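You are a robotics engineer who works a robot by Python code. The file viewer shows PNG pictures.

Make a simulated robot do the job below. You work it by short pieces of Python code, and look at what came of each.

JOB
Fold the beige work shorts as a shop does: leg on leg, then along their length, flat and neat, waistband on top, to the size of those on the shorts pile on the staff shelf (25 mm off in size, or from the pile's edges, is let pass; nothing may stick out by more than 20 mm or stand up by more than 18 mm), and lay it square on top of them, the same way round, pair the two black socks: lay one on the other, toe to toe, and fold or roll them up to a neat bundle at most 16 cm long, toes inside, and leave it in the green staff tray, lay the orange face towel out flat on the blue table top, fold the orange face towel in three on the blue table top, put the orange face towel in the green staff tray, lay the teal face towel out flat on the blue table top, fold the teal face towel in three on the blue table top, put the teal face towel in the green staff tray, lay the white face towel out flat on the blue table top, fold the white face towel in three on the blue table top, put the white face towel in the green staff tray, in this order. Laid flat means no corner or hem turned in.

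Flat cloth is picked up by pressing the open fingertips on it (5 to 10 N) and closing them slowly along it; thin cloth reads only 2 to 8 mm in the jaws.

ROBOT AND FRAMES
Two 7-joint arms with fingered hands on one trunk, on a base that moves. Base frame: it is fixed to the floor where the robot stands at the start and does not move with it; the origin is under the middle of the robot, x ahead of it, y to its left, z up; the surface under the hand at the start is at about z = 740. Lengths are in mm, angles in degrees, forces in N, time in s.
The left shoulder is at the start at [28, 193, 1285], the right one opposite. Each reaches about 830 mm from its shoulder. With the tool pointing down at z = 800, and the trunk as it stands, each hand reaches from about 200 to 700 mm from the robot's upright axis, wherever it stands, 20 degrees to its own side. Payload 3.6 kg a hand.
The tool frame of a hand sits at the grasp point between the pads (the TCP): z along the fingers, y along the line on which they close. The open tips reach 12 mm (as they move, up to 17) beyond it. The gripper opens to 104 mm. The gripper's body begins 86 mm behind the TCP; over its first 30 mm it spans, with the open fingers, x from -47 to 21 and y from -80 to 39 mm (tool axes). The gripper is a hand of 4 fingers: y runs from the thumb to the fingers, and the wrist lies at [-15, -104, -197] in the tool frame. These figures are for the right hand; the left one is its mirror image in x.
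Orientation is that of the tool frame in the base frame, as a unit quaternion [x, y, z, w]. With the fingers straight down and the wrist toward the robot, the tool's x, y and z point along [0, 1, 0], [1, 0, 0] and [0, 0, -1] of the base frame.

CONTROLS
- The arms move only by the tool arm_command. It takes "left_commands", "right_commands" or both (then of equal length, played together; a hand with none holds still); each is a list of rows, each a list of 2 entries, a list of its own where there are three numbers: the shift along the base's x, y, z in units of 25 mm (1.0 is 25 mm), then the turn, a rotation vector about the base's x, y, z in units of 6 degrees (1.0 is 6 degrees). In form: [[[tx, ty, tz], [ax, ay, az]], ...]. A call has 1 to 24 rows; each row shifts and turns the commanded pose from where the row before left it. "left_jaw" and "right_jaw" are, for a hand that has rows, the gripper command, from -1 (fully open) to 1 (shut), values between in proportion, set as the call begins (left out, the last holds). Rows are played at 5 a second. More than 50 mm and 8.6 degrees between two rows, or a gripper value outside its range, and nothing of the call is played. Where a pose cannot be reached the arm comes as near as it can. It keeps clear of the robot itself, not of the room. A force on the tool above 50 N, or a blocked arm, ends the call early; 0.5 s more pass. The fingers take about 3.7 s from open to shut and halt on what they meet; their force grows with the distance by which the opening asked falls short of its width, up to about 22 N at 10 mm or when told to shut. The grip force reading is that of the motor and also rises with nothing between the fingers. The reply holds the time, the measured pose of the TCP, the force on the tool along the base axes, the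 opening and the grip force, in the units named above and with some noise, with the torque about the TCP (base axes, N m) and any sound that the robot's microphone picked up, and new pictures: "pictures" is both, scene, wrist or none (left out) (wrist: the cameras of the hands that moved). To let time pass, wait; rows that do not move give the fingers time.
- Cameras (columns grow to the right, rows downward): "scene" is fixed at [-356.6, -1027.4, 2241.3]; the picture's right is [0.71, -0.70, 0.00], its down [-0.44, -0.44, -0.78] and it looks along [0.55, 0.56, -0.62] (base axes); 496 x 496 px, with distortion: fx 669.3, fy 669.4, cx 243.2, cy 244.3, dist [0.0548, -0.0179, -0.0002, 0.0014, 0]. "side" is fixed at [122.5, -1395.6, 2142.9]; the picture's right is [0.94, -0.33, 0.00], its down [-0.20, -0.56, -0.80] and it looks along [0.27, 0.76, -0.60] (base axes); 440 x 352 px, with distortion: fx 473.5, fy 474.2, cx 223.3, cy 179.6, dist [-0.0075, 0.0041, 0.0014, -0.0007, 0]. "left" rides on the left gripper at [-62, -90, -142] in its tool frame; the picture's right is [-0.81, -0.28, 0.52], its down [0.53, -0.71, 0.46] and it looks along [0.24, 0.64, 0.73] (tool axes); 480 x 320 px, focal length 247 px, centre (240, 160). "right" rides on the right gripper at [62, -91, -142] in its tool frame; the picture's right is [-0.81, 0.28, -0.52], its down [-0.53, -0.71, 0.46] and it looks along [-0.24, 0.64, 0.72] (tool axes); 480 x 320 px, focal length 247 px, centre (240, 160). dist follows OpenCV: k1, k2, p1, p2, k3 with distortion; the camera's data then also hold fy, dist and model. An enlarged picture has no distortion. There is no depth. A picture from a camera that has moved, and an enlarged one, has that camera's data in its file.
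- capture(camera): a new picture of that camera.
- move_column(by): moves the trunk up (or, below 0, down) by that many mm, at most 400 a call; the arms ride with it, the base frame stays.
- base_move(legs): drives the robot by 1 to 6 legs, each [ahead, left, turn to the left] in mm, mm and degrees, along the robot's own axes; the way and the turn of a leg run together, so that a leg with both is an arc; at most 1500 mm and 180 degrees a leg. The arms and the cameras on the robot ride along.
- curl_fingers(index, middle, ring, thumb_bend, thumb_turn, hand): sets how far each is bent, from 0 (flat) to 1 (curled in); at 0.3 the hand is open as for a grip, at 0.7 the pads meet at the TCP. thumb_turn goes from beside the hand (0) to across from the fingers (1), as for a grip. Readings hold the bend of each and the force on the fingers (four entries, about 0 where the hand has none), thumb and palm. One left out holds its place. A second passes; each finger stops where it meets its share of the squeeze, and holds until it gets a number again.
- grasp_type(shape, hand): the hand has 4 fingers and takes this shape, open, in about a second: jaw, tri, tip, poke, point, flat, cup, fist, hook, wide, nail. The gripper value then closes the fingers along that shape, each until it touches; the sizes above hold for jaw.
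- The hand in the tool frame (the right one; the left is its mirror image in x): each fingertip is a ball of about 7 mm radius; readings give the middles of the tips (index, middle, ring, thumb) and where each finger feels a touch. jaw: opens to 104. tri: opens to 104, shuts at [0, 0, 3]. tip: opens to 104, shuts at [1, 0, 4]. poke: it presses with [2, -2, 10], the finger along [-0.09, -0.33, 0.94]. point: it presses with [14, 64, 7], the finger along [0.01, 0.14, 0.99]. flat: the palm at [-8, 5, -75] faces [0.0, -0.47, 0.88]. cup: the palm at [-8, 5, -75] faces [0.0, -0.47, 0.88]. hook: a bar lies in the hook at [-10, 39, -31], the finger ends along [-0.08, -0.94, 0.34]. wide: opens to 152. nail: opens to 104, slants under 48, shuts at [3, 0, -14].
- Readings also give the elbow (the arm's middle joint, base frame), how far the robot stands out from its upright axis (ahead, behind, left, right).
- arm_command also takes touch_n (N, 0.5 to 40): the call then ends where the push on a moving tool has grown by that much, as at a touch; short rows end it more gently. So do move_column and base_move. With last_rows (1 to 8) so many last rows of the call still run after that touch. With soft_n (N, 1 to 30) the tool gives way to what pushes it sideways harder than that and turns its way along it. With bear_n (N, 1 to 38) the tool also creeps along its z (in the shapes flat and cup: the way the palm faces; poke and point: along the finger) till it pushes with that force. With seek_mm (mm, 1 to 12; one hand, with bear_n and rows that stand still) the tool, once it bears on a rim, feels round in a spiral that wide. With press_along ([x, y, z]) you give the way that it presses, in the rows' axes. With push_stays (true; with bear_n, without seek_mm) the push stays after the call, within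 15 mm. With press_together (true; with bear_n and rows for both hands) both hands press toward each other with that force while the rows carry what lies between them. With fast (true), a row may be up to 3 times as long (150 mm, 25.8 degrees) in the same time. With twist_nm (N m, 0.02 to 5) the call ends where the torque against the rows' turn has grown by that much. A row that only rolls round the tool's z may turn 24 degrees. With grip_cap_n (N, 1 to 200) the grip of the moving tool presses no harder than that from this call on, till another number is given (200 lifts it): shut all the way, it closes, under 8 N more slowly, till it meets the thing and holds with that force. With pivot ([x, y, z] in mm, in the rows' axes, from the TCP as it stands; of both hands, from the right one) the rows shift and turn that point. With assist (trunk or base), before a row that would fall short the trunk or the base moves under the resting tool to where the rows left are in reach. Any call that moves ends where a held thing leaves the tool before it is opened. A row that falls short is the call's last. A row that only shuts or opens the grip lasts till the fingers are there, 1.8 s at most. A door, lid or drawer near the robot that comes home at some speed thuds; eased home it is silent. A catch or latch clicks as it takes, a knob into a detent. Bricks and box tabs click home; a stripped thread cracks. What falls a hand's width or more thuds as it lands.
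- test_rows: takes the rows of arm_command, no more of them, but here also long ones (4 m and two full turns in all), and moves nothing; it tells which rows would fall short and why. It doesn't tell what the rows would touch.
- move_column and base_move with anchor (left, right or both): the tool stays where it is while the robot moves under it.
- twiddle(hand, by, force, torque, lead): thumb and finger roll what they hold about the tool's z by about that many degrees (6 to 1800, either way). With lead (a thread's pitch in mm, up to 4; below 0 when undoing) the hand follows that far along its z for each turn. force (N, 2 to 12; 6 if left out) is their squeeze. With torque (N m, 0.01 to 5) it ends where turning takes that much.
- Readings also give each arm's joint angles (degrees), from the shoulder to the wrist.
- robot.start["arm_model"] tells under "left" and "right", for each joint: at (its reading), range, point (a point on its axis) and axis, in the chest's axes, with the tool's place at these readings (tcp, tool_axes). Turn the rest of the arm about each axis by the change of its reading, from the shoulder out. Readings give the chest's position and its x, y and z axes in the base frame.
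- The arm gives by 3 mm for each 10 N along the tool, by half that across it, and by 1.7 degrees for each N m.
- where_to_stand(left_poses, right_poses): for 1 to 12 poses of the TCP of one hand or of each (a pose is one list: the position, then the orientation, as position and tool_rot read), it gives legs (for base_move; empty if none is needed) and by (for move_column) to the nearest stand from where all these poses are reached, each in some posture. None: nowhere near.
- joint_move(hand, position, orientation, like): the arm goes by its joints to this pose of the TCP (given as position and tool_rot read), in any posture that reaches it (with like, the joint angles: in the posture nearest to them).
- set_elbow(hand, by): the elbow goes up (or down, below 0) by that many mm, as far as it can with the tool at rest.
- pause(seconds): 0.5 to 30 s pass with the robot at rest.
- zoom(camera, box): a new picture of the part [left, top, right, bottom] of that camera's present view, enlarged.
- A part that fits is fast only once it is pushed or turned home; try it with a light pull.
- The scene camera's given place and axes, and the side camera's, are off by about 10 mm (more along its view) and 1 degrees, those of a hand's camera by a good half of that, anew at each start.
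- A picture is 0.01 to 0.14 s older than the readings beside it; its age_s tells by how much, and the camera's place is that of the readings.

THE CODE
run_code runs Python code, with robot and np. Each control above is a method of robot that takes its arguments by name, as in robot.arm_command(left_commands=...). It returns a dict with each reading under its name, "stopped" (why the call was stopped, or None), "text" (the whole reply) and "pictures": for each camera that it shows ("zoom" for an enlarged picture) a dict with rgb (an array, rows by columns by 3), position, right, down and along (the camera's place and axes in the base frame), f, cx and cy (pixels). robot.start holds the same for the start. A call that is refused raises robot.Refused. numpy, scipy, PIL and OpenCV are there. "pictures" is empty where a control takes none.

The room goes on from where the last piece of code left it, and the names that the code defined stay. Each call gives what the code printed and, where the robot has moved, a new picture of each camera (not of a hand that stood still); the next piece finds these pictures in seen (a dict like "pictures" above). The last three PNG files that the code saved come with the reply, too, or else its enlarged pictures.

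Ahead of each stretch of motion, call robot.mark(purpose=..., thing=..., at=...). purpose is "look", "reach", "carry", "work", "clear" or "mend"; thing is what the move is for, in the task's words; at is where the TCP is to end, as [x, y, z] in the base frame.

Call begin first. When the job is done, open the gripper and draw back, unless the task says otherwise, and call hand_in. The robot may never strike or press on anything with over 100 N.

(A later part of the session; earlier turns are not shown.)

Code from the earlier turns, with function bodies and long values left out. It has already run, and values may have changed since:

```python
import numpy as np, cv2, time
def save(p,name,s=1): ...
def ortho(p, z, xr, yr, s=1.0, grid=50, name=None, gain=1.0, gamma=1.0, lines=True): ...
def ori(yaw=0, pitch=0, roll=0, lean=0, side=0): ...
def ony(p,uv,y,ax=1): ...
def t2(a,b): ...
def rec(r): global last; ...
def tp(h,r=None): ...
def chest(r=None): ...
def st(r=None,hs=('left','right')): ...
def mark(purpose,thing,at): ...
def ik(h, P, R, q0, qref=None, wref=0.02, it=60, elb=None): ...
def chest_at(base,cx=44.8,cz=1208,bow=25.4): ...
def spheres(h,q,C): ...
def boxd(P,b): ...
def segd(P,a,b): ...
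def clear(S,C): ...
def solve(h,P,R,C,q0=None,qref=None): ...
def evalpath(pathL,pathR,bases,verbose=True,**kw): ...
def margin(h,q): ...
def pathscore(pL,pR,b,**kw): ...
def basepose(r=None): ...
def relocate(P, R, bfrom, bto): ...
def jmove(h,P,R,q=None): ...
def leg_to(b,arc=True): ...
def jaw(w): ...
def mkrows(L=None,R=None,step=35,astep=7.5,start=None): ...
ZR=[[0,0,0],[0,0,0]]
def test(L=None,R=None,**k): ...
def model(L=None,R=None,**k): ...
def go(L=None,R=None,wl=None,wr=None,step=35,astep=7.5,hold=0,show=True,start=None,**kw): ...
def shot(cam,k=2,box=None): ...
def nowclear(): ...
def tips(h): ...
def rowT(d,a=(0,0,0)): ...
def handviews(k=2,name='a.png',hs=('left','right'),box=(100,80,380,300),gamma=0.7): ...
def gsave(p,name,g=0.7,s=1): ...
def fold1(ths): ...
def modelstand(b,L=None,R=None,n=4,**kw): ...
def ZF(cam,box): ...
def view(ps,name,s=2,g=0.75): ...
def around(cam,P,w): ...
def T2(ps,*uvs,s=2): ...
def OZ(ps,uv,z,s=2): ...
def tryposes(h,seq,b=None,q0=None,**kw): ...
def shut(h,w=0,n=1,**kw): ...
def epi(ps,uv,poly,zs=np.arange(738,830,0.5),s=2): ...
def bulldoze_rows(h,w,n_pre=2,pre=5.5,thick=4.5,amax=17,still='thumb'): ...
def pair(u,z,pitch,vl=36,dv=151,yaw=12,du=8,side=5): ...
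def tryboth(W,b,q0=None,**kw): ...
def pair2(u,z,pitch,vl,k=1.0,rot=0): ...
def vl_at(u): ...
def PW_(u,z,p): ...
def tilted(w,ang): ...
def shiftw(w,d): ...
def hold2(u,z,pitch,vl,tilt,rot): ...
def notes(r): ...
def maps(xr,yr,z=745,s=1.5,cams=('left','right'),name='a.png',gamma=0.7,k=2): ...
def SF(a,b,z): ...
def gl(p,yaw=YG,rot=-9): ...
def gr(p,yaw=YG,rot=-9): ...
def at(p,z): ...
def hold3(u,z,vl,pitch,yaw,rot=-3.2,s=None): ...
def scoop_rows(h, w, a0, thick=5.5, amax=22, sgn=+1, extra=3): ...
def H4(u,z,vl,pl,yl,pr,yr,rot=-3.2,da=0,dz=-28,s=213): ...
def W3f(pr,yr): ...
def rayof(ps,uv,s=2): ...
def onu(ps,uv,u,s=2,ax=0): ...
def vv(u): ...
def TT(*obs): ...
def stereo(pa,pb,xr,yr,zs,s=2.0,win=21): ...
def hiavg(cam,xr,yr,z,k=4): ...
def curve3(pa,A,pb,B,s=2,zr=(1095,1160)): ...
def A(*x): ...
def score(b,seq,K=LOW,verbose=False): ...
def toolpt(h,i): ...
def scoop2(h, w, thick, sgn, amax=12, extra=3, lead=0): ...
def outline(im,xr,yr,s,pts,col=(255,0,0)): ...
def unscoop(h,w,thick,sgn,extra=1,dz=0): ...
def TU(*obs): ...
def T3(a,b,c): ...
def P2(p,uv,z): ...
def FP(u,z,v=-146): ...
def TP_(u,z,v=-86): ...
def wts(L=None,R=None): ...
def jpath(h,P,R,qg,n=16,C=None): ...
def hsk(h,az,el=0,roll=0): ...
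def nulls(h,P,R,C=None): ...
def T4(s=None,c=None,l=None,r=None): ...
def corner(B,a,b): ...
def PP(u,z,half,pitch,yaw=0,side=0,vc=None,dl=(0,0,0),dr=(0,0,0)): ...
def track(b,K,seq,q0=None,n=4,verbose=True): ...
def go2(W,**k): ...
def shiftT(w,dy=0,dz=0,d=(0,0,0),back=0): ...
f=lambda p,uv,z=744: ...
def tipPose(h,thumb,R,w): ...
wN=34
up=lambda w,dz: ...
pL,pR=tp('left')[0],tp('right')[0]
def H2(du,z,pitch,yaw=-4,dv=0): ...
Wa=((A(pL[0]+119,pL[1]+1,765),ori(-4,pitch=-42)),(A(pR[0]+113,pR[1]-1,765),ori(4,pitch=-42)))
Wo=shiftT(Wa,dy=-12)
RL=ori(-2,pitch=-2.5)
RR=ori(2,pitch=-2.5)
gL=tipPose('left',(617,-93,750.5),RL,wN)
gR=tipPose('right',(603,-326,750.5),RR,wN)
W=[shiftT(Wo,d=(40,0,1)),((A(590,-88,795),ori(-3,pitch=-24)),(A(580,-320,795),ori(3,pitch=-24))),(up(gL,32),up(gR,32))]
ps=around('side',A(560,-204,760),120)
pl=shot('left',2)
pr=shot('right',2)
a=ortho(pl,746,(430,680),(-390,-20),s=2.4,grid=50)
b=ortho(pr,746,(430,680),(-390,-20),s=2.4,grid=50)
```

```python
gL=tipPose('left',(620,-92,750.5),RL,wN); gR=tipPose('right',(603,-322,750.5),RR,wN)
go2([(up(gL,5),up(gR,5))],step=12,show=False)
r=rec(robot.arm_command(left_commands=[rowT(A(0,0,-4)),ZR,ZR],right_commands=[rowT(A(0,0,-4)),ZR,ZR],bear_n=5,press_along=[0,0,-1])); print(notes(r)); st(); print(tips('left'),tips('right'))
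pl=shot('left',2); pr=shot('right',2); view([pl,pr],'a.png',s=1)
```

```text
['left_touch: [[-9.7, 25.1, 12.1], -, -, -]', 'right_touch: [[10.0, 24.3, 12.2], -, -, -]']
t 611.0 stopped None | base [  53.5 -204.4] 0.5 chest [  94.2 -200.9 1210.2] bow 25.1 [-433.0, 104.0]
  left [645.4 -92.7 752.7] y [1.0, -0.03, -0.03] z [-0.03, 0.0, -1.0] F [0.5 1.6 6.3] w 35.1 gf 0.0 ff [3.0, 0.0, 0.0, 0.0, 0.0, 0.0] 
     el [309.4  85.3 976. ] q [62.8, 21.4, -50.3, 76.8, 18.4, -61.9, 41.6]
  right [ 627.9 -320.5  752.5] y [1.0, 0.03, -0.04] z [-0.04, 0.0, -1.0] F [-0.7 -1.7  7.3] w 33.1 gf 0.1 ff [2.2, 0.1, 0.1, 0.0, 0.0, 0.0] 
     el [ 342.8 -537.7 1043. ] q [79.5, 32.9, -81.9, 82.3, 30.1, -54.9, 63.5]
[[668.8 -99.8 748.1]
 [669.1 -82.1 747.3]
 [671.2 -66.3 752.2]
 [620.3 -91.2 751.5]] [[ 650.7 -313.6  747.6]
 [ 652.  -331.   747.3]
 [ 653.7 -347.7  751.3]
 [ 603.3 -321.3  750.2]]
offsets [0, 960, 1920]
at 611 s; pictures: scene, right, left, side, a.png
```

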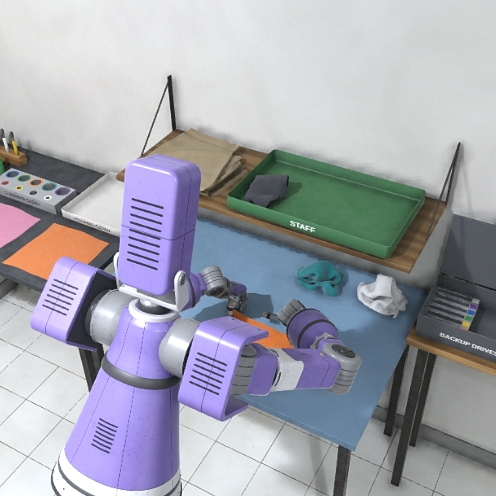

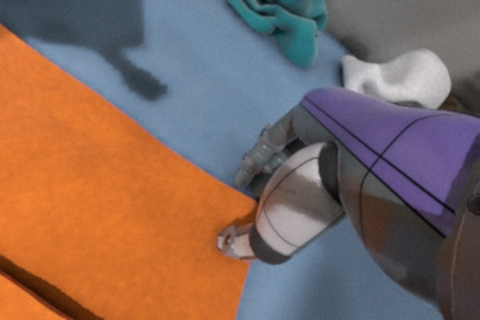

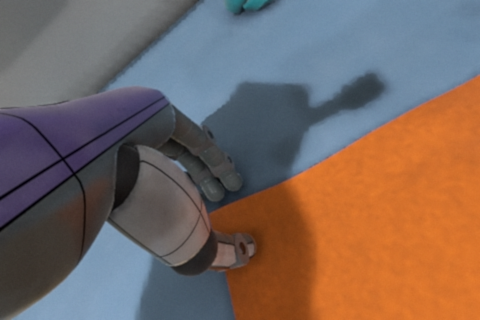

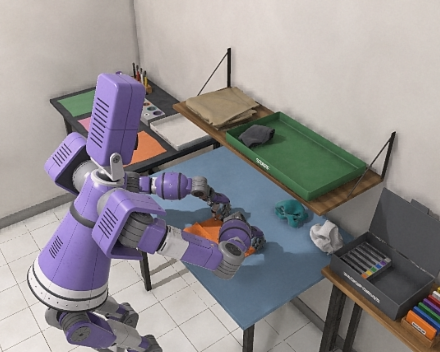

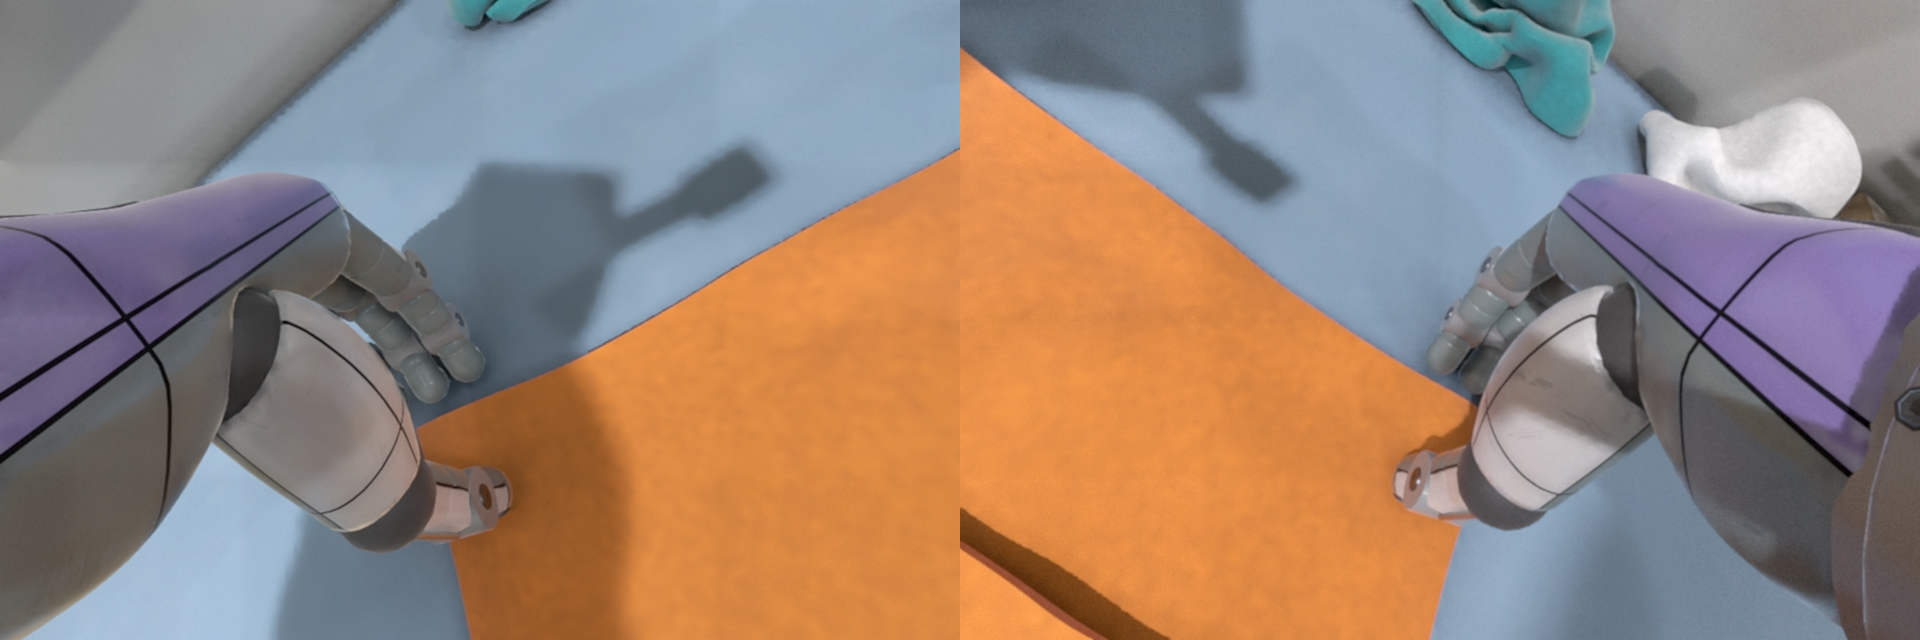

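```python
import inspect
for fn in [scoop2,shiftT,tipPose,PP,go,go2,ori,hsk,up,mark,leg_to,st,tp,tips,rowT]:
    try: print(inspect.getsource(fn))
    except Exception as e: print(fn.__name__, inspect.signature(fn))
```

```text
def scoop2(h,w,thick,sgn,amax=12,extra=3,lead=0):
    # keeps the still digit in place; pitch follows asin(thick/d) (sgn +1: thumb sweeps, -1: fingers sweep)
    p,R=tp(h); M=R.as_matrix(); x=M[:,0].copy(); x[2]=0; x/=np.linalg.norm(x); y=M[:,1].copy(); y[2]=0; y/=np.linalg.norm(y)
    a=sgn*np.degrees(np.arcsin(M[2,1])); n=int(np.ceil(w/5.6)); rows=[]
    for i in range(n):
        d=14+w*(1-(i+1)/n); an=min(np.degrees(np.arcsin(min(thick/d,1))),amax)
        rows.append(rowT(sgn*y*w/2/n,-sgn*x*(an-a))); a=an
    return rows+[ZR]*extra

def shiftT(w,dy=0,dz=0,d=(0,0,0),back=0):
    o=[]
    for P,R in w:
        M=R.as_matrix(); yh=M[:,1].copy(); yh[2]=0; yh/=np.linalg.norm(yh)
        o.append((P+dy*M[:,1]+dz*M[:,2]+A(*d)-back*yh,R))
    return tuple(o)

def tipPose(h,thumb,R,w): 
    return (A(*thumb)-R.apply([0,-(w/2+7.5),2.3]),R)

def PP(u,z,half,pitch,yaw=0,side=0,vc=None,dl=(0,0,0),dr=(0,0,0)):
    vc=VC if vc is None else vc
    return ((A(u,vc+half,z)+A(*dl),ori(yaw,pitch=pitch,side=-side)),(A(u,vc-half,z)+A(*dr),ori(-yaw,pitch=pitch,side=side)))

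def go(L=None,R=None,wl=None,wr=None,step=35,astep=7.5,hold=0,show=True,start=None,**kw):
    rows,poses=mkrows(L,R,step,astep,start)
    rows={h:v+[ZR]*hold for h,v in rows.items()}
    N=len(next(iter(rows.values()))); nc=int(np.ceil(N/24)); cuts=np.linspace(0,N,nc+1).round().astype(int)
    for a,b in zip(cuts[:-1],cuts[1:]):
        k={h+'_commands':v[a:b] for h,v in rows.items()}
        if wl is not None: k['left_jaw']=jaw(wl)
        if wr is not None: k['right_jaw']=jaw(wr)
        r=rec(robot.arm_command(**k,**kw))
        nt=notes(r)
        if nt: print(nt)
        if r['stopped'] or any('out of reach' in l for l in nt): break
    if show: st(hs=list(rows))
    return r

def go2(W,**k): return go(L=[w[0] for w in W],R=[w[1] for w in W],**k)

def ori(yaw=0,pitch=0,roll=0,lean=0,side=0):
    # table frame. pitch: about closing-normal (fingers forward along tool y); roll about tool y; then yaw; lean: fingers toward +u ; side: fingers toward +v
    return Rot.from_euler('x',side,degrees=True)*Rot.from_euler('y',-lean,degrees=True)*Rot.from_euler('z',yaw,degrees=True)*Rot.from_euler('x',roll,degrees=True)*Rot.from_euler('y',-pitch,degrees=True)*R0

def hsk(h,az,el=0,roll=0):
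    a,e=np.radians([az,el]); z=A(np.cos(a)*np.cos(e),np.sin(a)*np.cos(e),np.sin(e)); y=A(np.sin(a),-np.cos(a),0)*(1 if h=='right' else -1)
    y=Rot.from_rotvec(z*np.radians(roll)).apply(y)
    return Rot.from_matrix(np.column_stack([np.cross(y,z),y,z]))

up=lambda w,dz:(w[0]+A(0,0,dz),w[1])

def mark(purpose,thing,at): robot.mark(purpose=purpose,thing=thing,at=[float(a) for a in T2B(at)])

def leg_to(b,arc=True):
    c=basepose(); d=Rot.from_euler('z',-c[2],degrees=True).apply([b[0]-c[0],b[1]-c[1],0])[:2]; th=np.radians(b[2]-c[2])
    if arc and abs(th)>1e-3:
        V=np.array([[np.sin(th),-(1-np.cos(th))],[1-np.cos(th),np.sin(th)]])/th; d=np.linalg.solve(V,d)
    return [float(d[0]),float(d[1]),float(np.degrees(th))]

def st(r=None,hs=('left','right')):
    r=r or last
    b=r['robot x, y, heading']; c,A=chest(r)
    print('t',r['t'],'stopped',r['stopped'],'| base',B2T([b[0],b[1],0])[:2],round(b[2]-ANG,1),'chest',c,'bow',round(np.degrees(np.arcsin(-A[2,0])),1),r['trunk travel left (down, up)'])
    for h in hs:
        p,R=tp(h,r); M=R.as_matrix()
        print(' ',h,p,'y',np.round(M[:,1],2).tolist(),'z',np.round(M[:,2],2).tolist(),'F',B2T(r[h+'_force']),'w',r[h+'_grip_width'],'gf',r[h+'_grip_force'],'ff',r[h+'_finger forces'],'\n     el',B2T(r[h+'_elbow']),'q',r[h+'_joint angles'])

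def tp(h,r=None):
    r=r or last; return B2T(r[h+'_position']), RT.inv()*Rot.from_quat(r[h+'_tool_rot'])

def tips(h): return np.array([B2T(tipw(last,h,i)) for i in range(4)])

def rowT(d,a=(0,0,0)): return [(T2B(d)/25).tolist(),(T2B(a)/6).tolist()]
at 611 s; pictures: none, as the robot has not moved
```

```python
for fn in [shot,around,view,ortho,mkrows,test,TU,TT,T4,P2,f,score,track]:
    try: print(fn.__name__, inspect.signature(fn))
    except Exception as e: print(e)
st()
print(tips('left').round(1),tips('right').round(1))
pl=shot('left',2);pr=shot('right',2)
view([pl,pr],'a',1)
```

```text
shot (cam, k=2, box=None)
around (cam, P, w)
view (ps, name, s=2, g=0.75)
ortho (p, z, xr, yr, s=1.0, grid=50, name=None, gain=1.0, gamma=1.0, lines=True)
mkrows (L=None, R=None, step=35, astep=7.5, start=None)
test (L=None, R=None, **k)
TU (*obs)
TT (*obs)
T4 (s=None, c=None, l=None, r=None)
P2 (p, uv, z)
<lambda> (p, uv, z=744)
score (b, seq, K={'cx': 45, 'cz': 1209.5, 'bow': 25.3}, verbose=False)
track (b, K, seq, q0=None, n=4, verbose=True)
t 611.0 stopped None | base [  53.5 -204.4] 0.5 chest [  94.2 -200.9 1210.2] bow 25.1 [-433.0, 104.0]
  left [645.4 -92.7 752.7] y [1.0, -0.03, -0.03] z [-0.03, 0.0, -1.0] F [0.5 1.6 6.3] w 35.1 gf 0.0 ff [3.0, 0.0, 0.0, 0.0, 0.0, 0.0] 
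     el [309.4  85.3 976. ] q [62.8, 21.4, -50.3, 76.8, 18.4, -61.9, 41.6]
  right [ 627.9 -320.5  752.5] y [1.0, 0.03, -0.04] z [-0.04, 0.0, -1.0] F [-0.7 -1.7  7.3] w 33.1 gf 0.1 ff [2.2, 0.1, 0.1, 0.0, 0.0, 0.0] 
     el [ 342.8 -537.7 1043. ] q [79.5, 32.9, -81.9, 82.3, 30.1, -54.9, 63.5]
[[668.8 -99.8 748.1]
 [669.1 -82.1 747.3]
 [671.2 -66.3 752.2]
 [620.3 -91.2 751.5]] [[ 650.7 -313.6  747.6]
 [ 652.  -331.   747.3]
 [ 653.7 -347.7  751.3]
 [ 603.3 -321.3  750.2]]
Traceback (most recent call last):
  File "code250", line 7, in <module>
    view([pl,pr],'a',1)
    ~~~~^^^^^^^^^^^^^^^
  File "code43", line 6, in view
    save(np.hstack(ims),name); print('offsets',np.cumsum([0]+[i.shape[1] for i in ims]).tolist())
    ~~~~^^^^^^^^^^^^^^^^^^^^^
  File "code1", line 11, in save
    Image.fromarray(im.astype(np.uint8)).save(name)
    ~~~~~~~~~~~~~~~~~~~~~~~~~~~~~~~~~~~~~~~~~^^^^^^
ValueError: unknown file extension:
at 611 s; pictures: 2588_zoom.png, 2589_zoom.png, 2590_zoom.png
```

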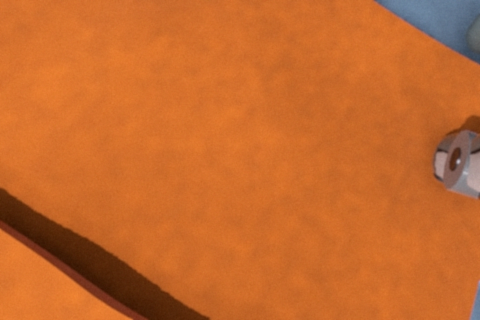

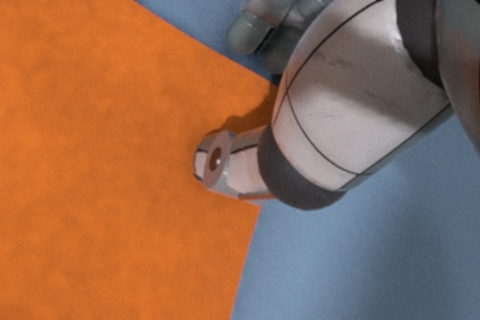

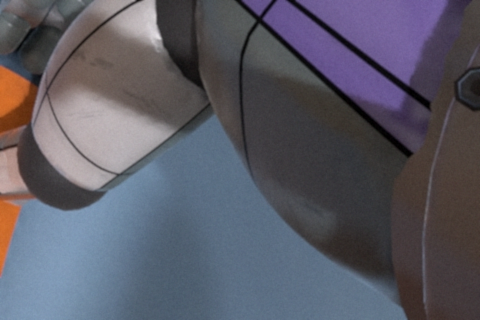

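```python
view([pl,pr],'a.png',1)
```

```text
offsets [0, 960, 1920]
at 611 s; pictures: a.png
```

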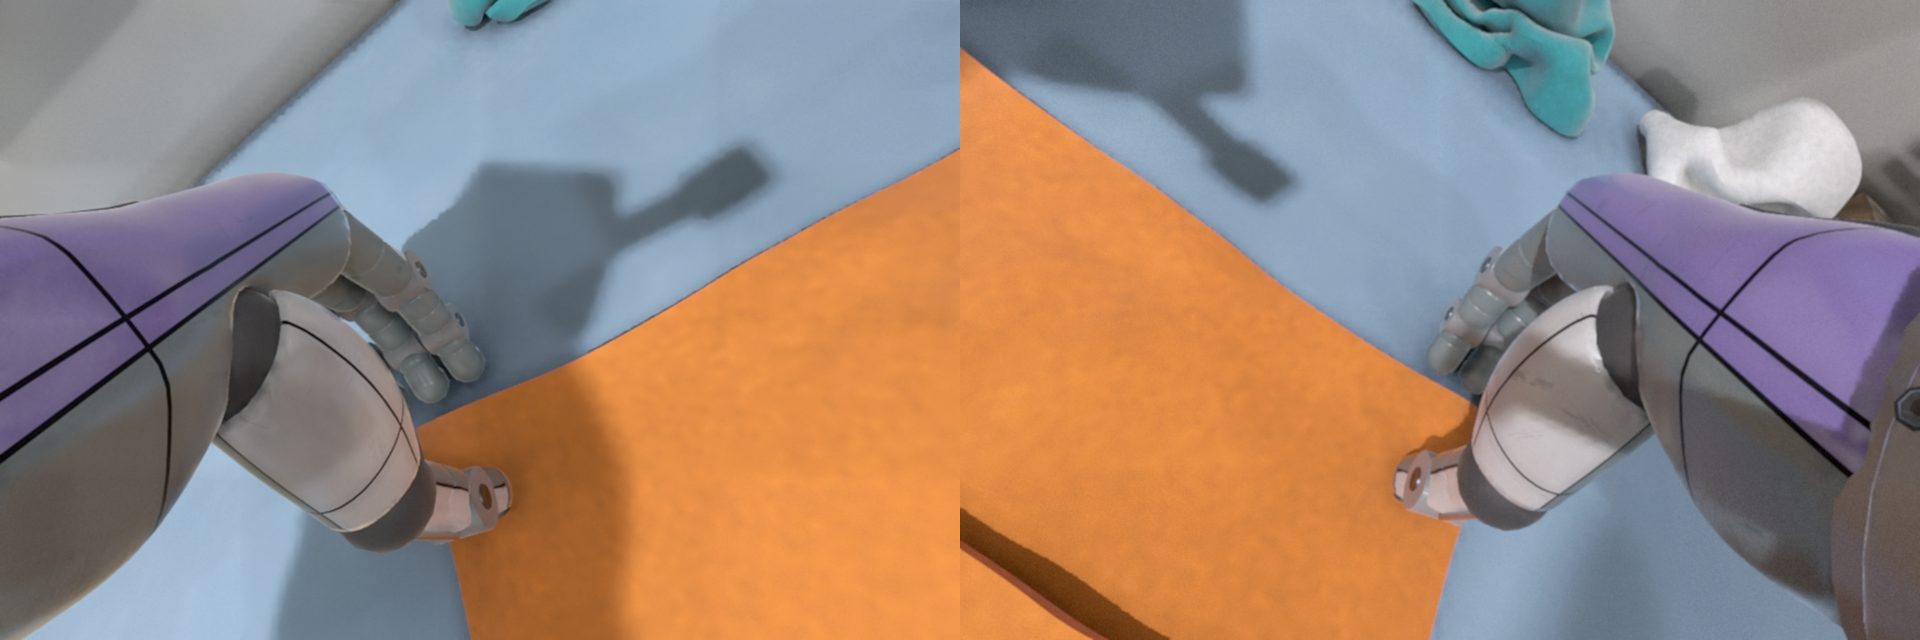

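```python
mark('reach','orange face towel',A(628,-92,752))
r=rec(robot.arm_command(left_commands=scoop2('left',34,2.2,-1,amax=9),right_commands=scoop2('right',34,2.2,-1,amax=9),left_jaw=1,right_jaw=1,bear_n=5,press_along=[0,0,-1]))
print(notes(r)); st(); print(tips('left').round(1),tips('right').round(1))
pl=shot('left',2);pr=shot('right',2)
view([pl,pr],'a.png',1)
```

```text
[]
t 613.5 stopped None | base [  53.5 -204.4] 0.5 chest [  94.8 -200.9 1209.9] bow 25.2 [-433.0, 104.0]
  left [628.1 -92.4 750.9] y [0.99, -0.03, -0.16] z [-0.16, 0.01, -0.99] F [0.1 0.6 2.1] w 0.0 gf 21.5 ff [0.1, 0.0, 0.1, 0.0, 0.0, 0.1] 
     el [316.1  83.2 981. ] q [64.5, 20.8, -50.0, 75.6, 24.8, -68.2, 38.2]
  right [ 610.9 -320.6  753. ] y [0.99, 0.03, -0.15] z [-0.15, -0.0, -0.99] F [-0.3 -1.3  4.9] w 0.0 gf 21.8 ff [0.1, 0.0, 0.1, 0.1, 0.0, 0.0] 
     el [ 345.9 -537.6 1047. ] q [80.7, 32.8, -81.7, 82.5, 37.8, -59.1, 59.2]
[[627.  -98.5 748.1]
 [624.7 -81.2 748.5]
 [628.5 -64.9 750.2]
 [627.8 -90.3 750.5]] [[ 614.5 -315.1  747.4]
 [ 615.3 -331.8  747.8]
 [ 612.  -348.7  753. ]
 [ 601.7 -322.   750.2]]
offsets [0, 960, 1920]
at 614 s; pictures: scene, right, left, side, a.png
```

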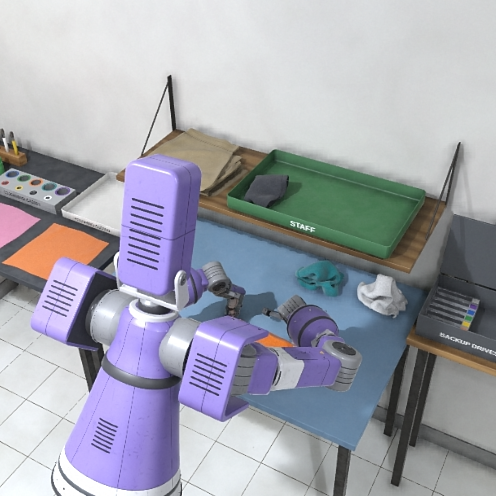

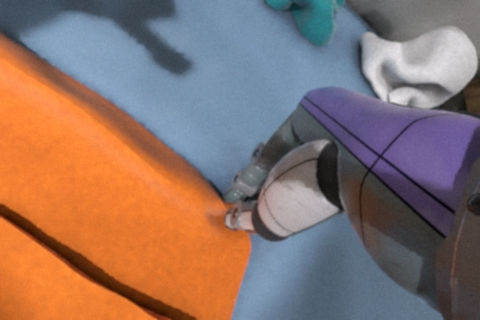

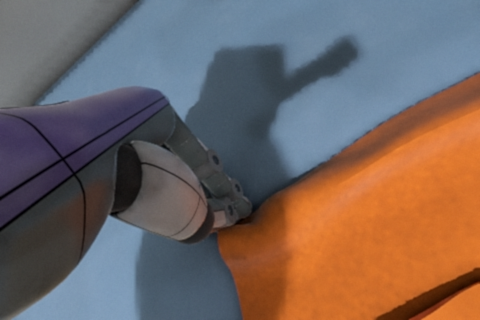

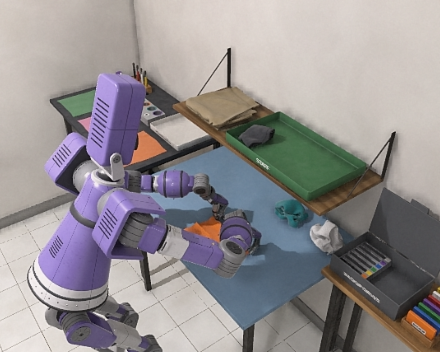

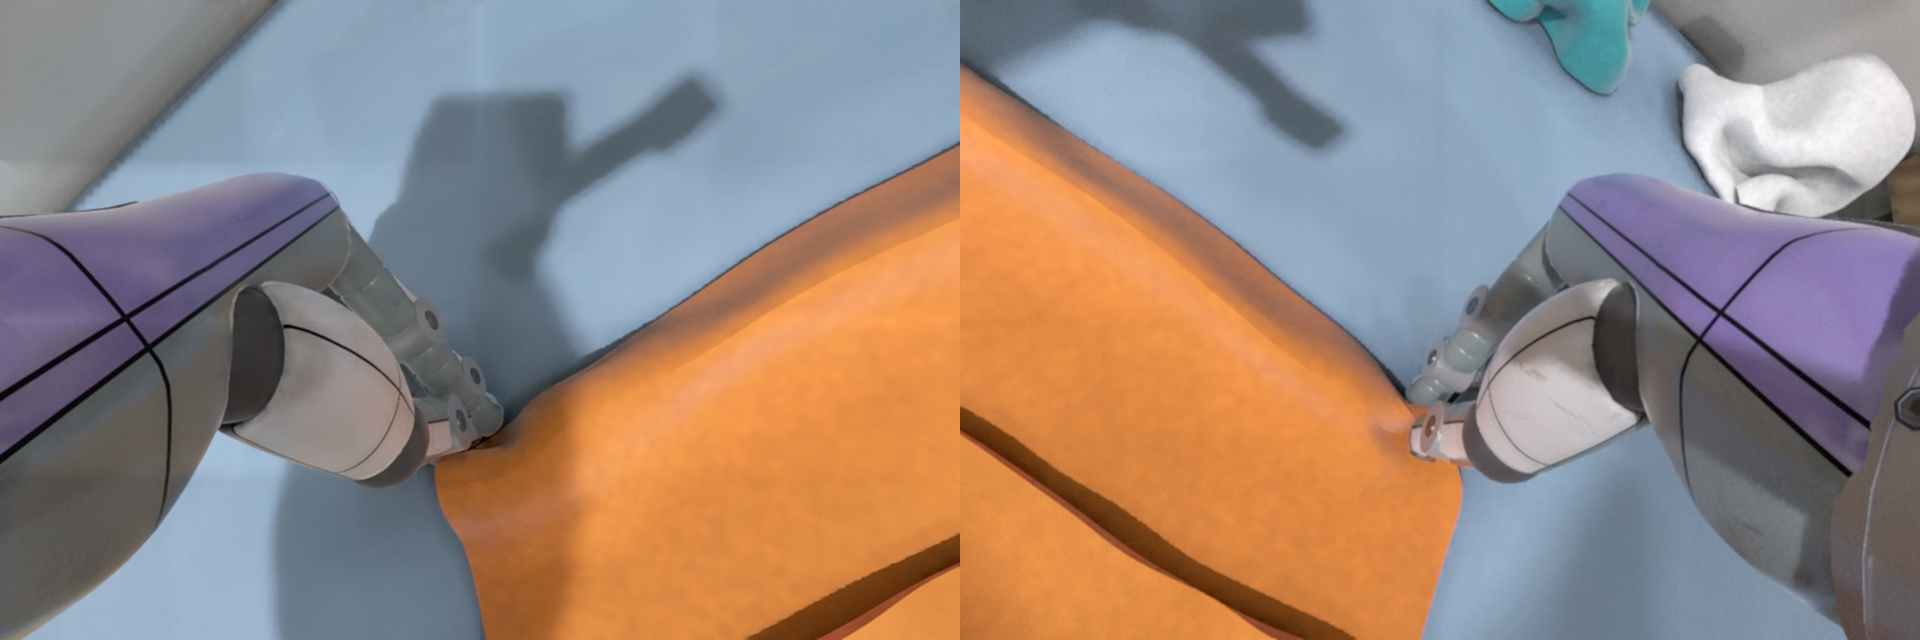

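```python
zl=around('left',tp('left')[0],100); zr=around('right',tp('right')[0],100)
view([zl,zr],'a.png',2,0.6)
zs=around('side',A(620,-200,755),90); zc=around('scene',A(620,-200,755),110)
view([zs,zc],'b.png',2)
```

```text
offsets [0, 960, 1920]
offsets [0, 880, 1872]
at 614 s; pictures: a.png, b.png
```

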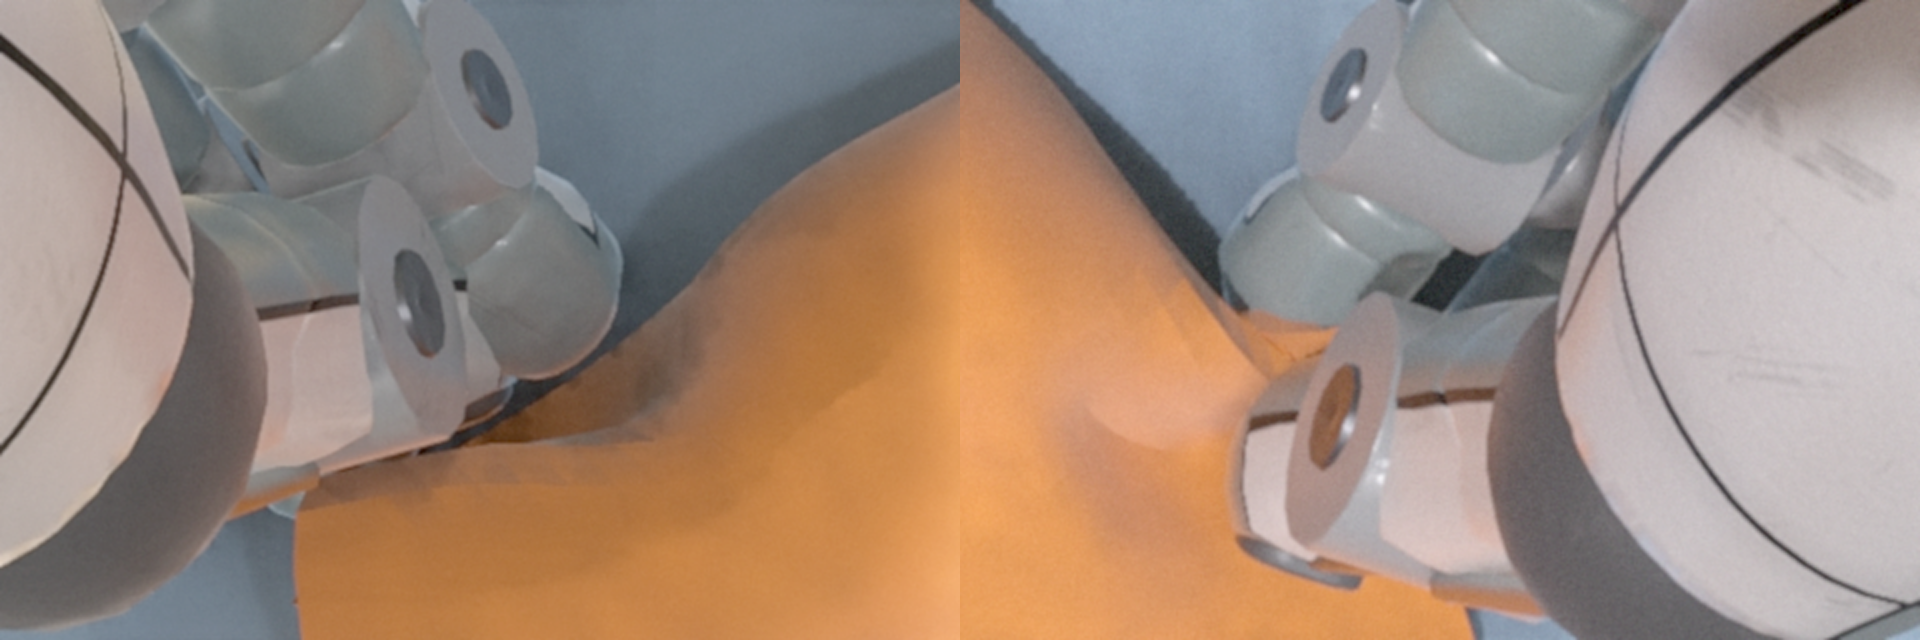

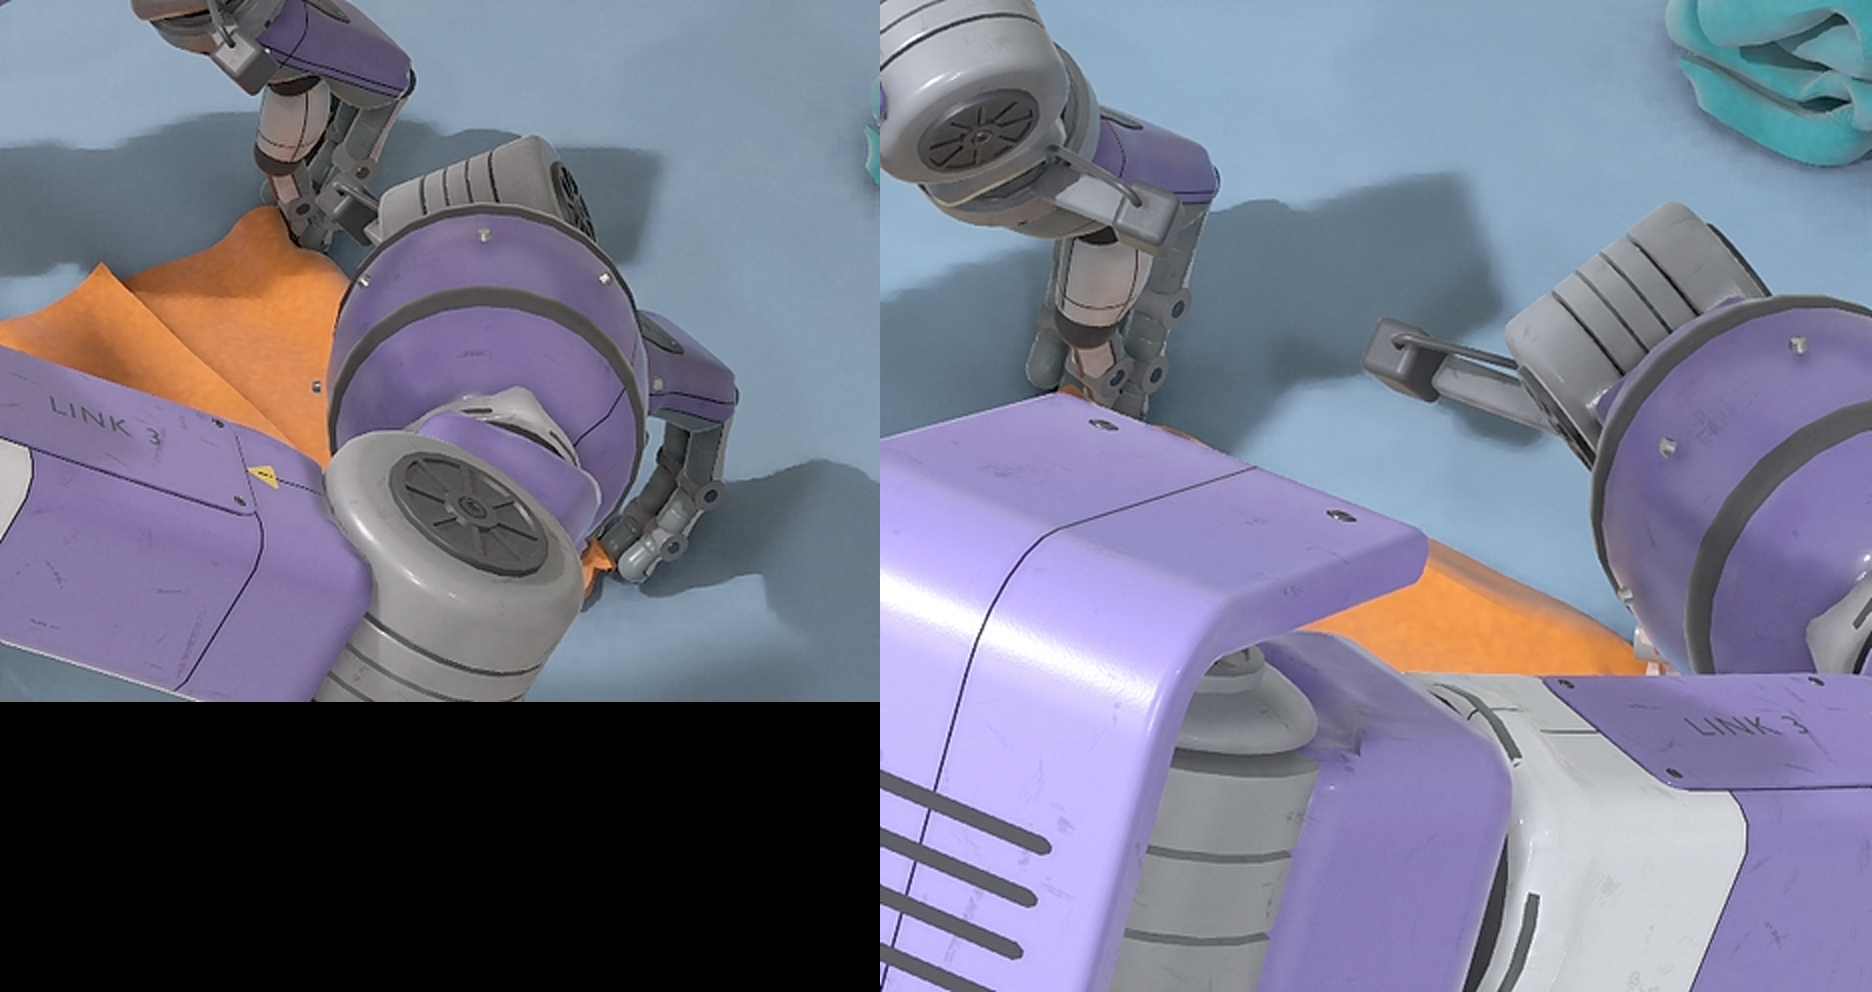

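```python
mark('mend','orange face towel',A(645,-92,772))
RL=ori(-2,pitch=0.5)
go(L=[(A(636,-92.4,762),ori(-2,pitch=-6)),(A(645,-92.4,774),RL)],wl=34,hold=2,step=12)
print(tips('left').round(1))
pl=shot('left',2);pr=shot('right',2)
view([pl,pr],'a.png',1)
zs=around('side',A(620,-150,755),90)
view([zs],'b.png',2)
```

```text
['right_touch: [-, [-9.5, 3.8, 13.7], -, -]']
t 615.3 stopped None | base [  53.5 -204.3] 0.5 chest [  94.9 -200.8 1209.9] bow 25.2 [-433.0, 103.0]
  left [644.9 -91.7 773.4] y [1.0, -0.04, 0.0] z [0.0, -0.0, -1.0] F [-0.   0.3 -0.2] w 33.2 gf 0.1 ff [0.1, 0.0, 0.0, 0.0, 0.1, 0.0] 
     el [305.1  94.9 977. ] q [62.2, 23.2, -49.2, 82.2, 17.4, -63.9, 42.4]
[[668.7 -98.5 770. ]
 [668.5 -82.3 769. ]
 [670.3 -64.6 773.5]
 [620.4 -91.7 770. ]]
offsets [0, 960, 1920]
offsets [0, 880]
at 615 s; pictures: scene, left, side, a.png, b.png
```

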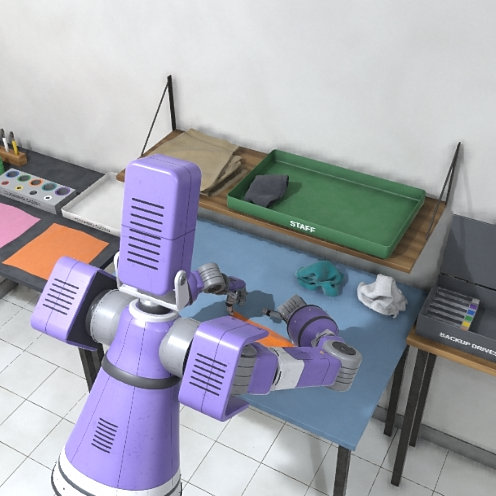

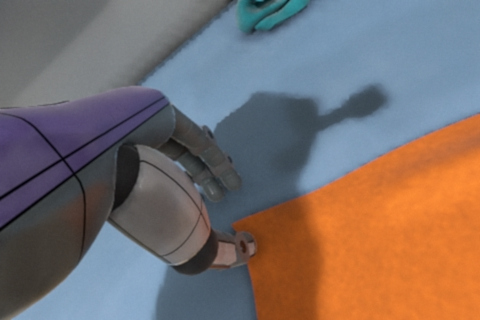

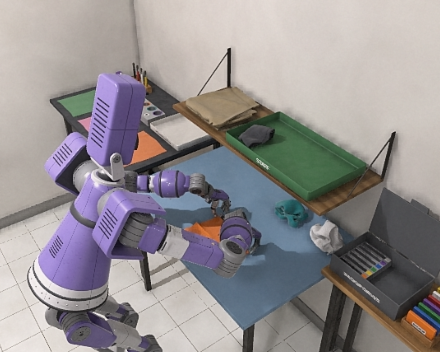

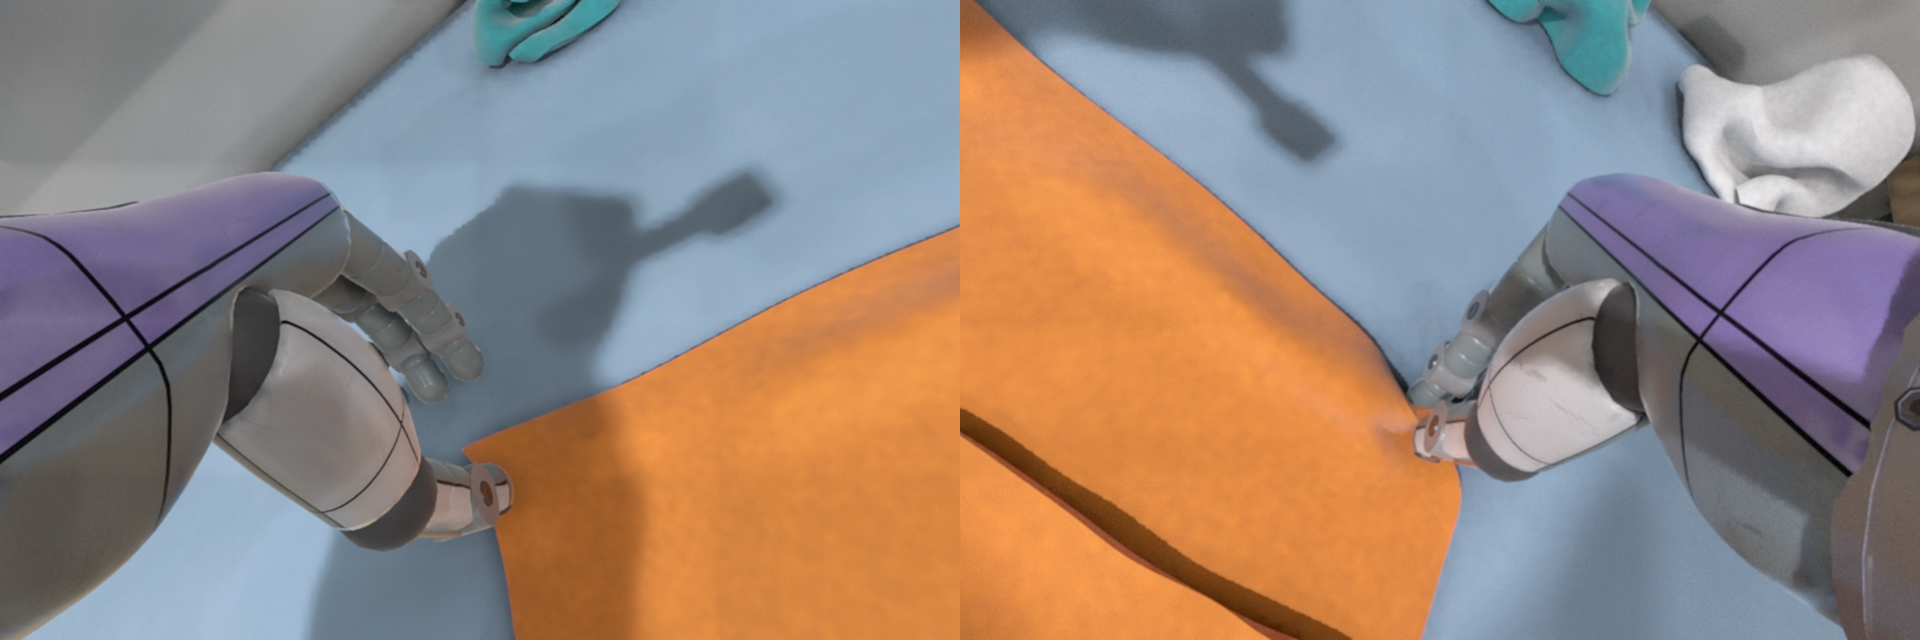

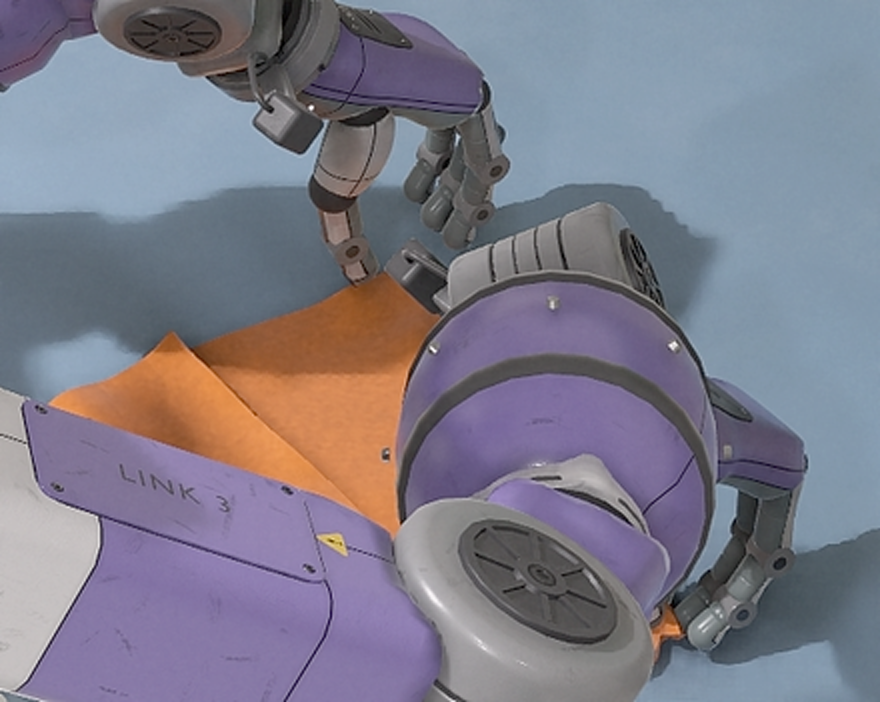

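```python
print('corner',f(pl,(463,447)),f(pl,(600,388)),f(pl,(800,298)),f(pl,(515,635)))
print('side',P2(zs,(386,271),744),P2(zs,(190,346),744),P2(zs,(50,400),750))
print('flap corner',P2(zs,(174,331),750),P2(zs,(174,331),760),P2(zs,(174,331),770))
print('flap hem in right',f(pr,(0,410),752),f(pr,(390,636),752),f(pr,(0,410),762))
print('far hem right',f(pr,(10,5)),f(pr,(200,160)),f(pr,(400,335)),f(pr,(462,636)))
```

```text
corner [657.6 -71.2 744. ] [ 648.1 -132.8  744. ] [ 638.3 -205.2  744. ] [587.9 -68.7 744. ]
side [642. -78. 744.] [542. -66. 744.] [469. -63. 750.]
flap corner [538. -59. 750.] [532. -68. 760.] [526. -78. 770.]
flap hem in right [ 541.4 -207.5  752. ] [ 535.7 -319.5  752. ] [ 541.3 -210.8  762. ]
far hem right [ 639.2 -121.5  744. ] [ 631.8 -191.2  744. ] [ 618.8 -279.3  744. ] [ 543.9 -344.7  744. ]
at 615 s; pictures: none, as the robot has not moved
```

```python
mark('mend','orange face towel',A(642,-93,752))
RL=ori(-3,pitch=-0.5)
go(L=[(A(642.5,-94,756),RL)],show=False)
r=rec(robot.arm_command(left_commands=[ZR]*5,bear_n=6,press_along=[0,0,-1])); print(notes(r)); st(hs=['left']); print(tips('left').round(1))
```

```text
['right_touch: [-, [-9.4, 4.3, 13.1], -, -]']
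['right_touch: [-, [-10.6, 4.0, 12.8], -, -]']
t 617.1 stopped None | base [  53.6 -204.4] 0.5 chest [  94.5 -201.  1210. ] bow 25.2 [-433.0, 103.0]
  left [642.5 -94.5 753.2] y [1.0, -0.05, 0.0] z [0.0, 0.0, -1.0] F [-0.4  0.3  7.3] w 33.8 gf 0.3 ff [0.0, 0.0, 0.0, 0.0, 0.1, 0.0] 
     el [302.4  89.5 972. ] q [61.3, 22.1, -49.9, 79.1, 16.6, -60.9, 41.6]
[[ 666.3 -101.6  749.7]
 [ 666.4  -85.4  748.8]
 [ 668.5  -67.8  753.4]
 [ 618.1  -94.   749.9]]
at 617 s; pictures: scene, left, side
```

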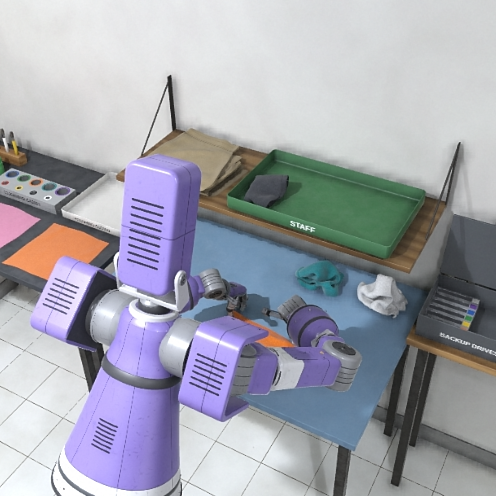

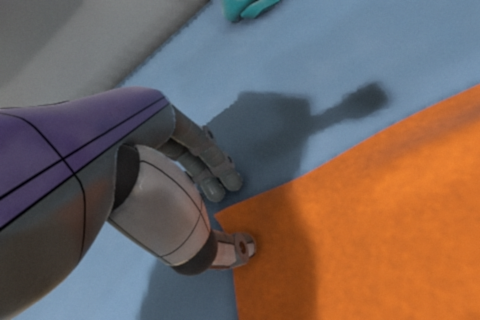

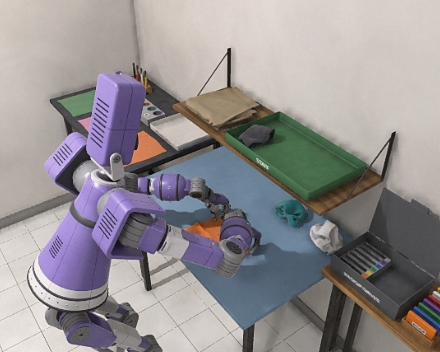

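```python
r=rec(robot.arm_command(left_commands=scoop2('left',34,1.0,-1,amax=5),left_jaw=1,bear_n=5,press_along=[0,0,-1]))
print(notes(r)); st(hs=['left']); print(tips('left').round(1))
zl=around('left',tp('left')[0],140); zs=around('side',A(620,-150,755),90)
view([zl,zs],'a.png',2,0.6)
```

```text
['right_touch: [-, [-9.6, 3.7, 13.3], -, -]']
t 619.6 stopped None | base [  53.6 -204.3] 0.5 chest [  94.6 -201.  1210. ] bow 25.2 [-433.0, 103.0]
  left [625.9 -93.9 754.2] y [1.0, -0.05, -0.07] z [-0.07, 0.01, -1.0] F [0.1 0.3 5.5] w 0.0 gf 21.9 ff [0.1, 0.1, 0.0, 0.1, 0.1, 0.0] 
     el [301.3  93.  973. ] q [61.2, 22.8, -49.6, 81.1, 19.9, -65.4, 40.4]
[[ 626.2 -101.   751.5]
 [ 631.7  -83.3  747.9]
 [ 627.2  -65.5  753.9]
 [ 620.4  -91.7  751.8]]
offsets [0, 960, 1840]
at 620 s; pictures: scene, left, side, a.png
```

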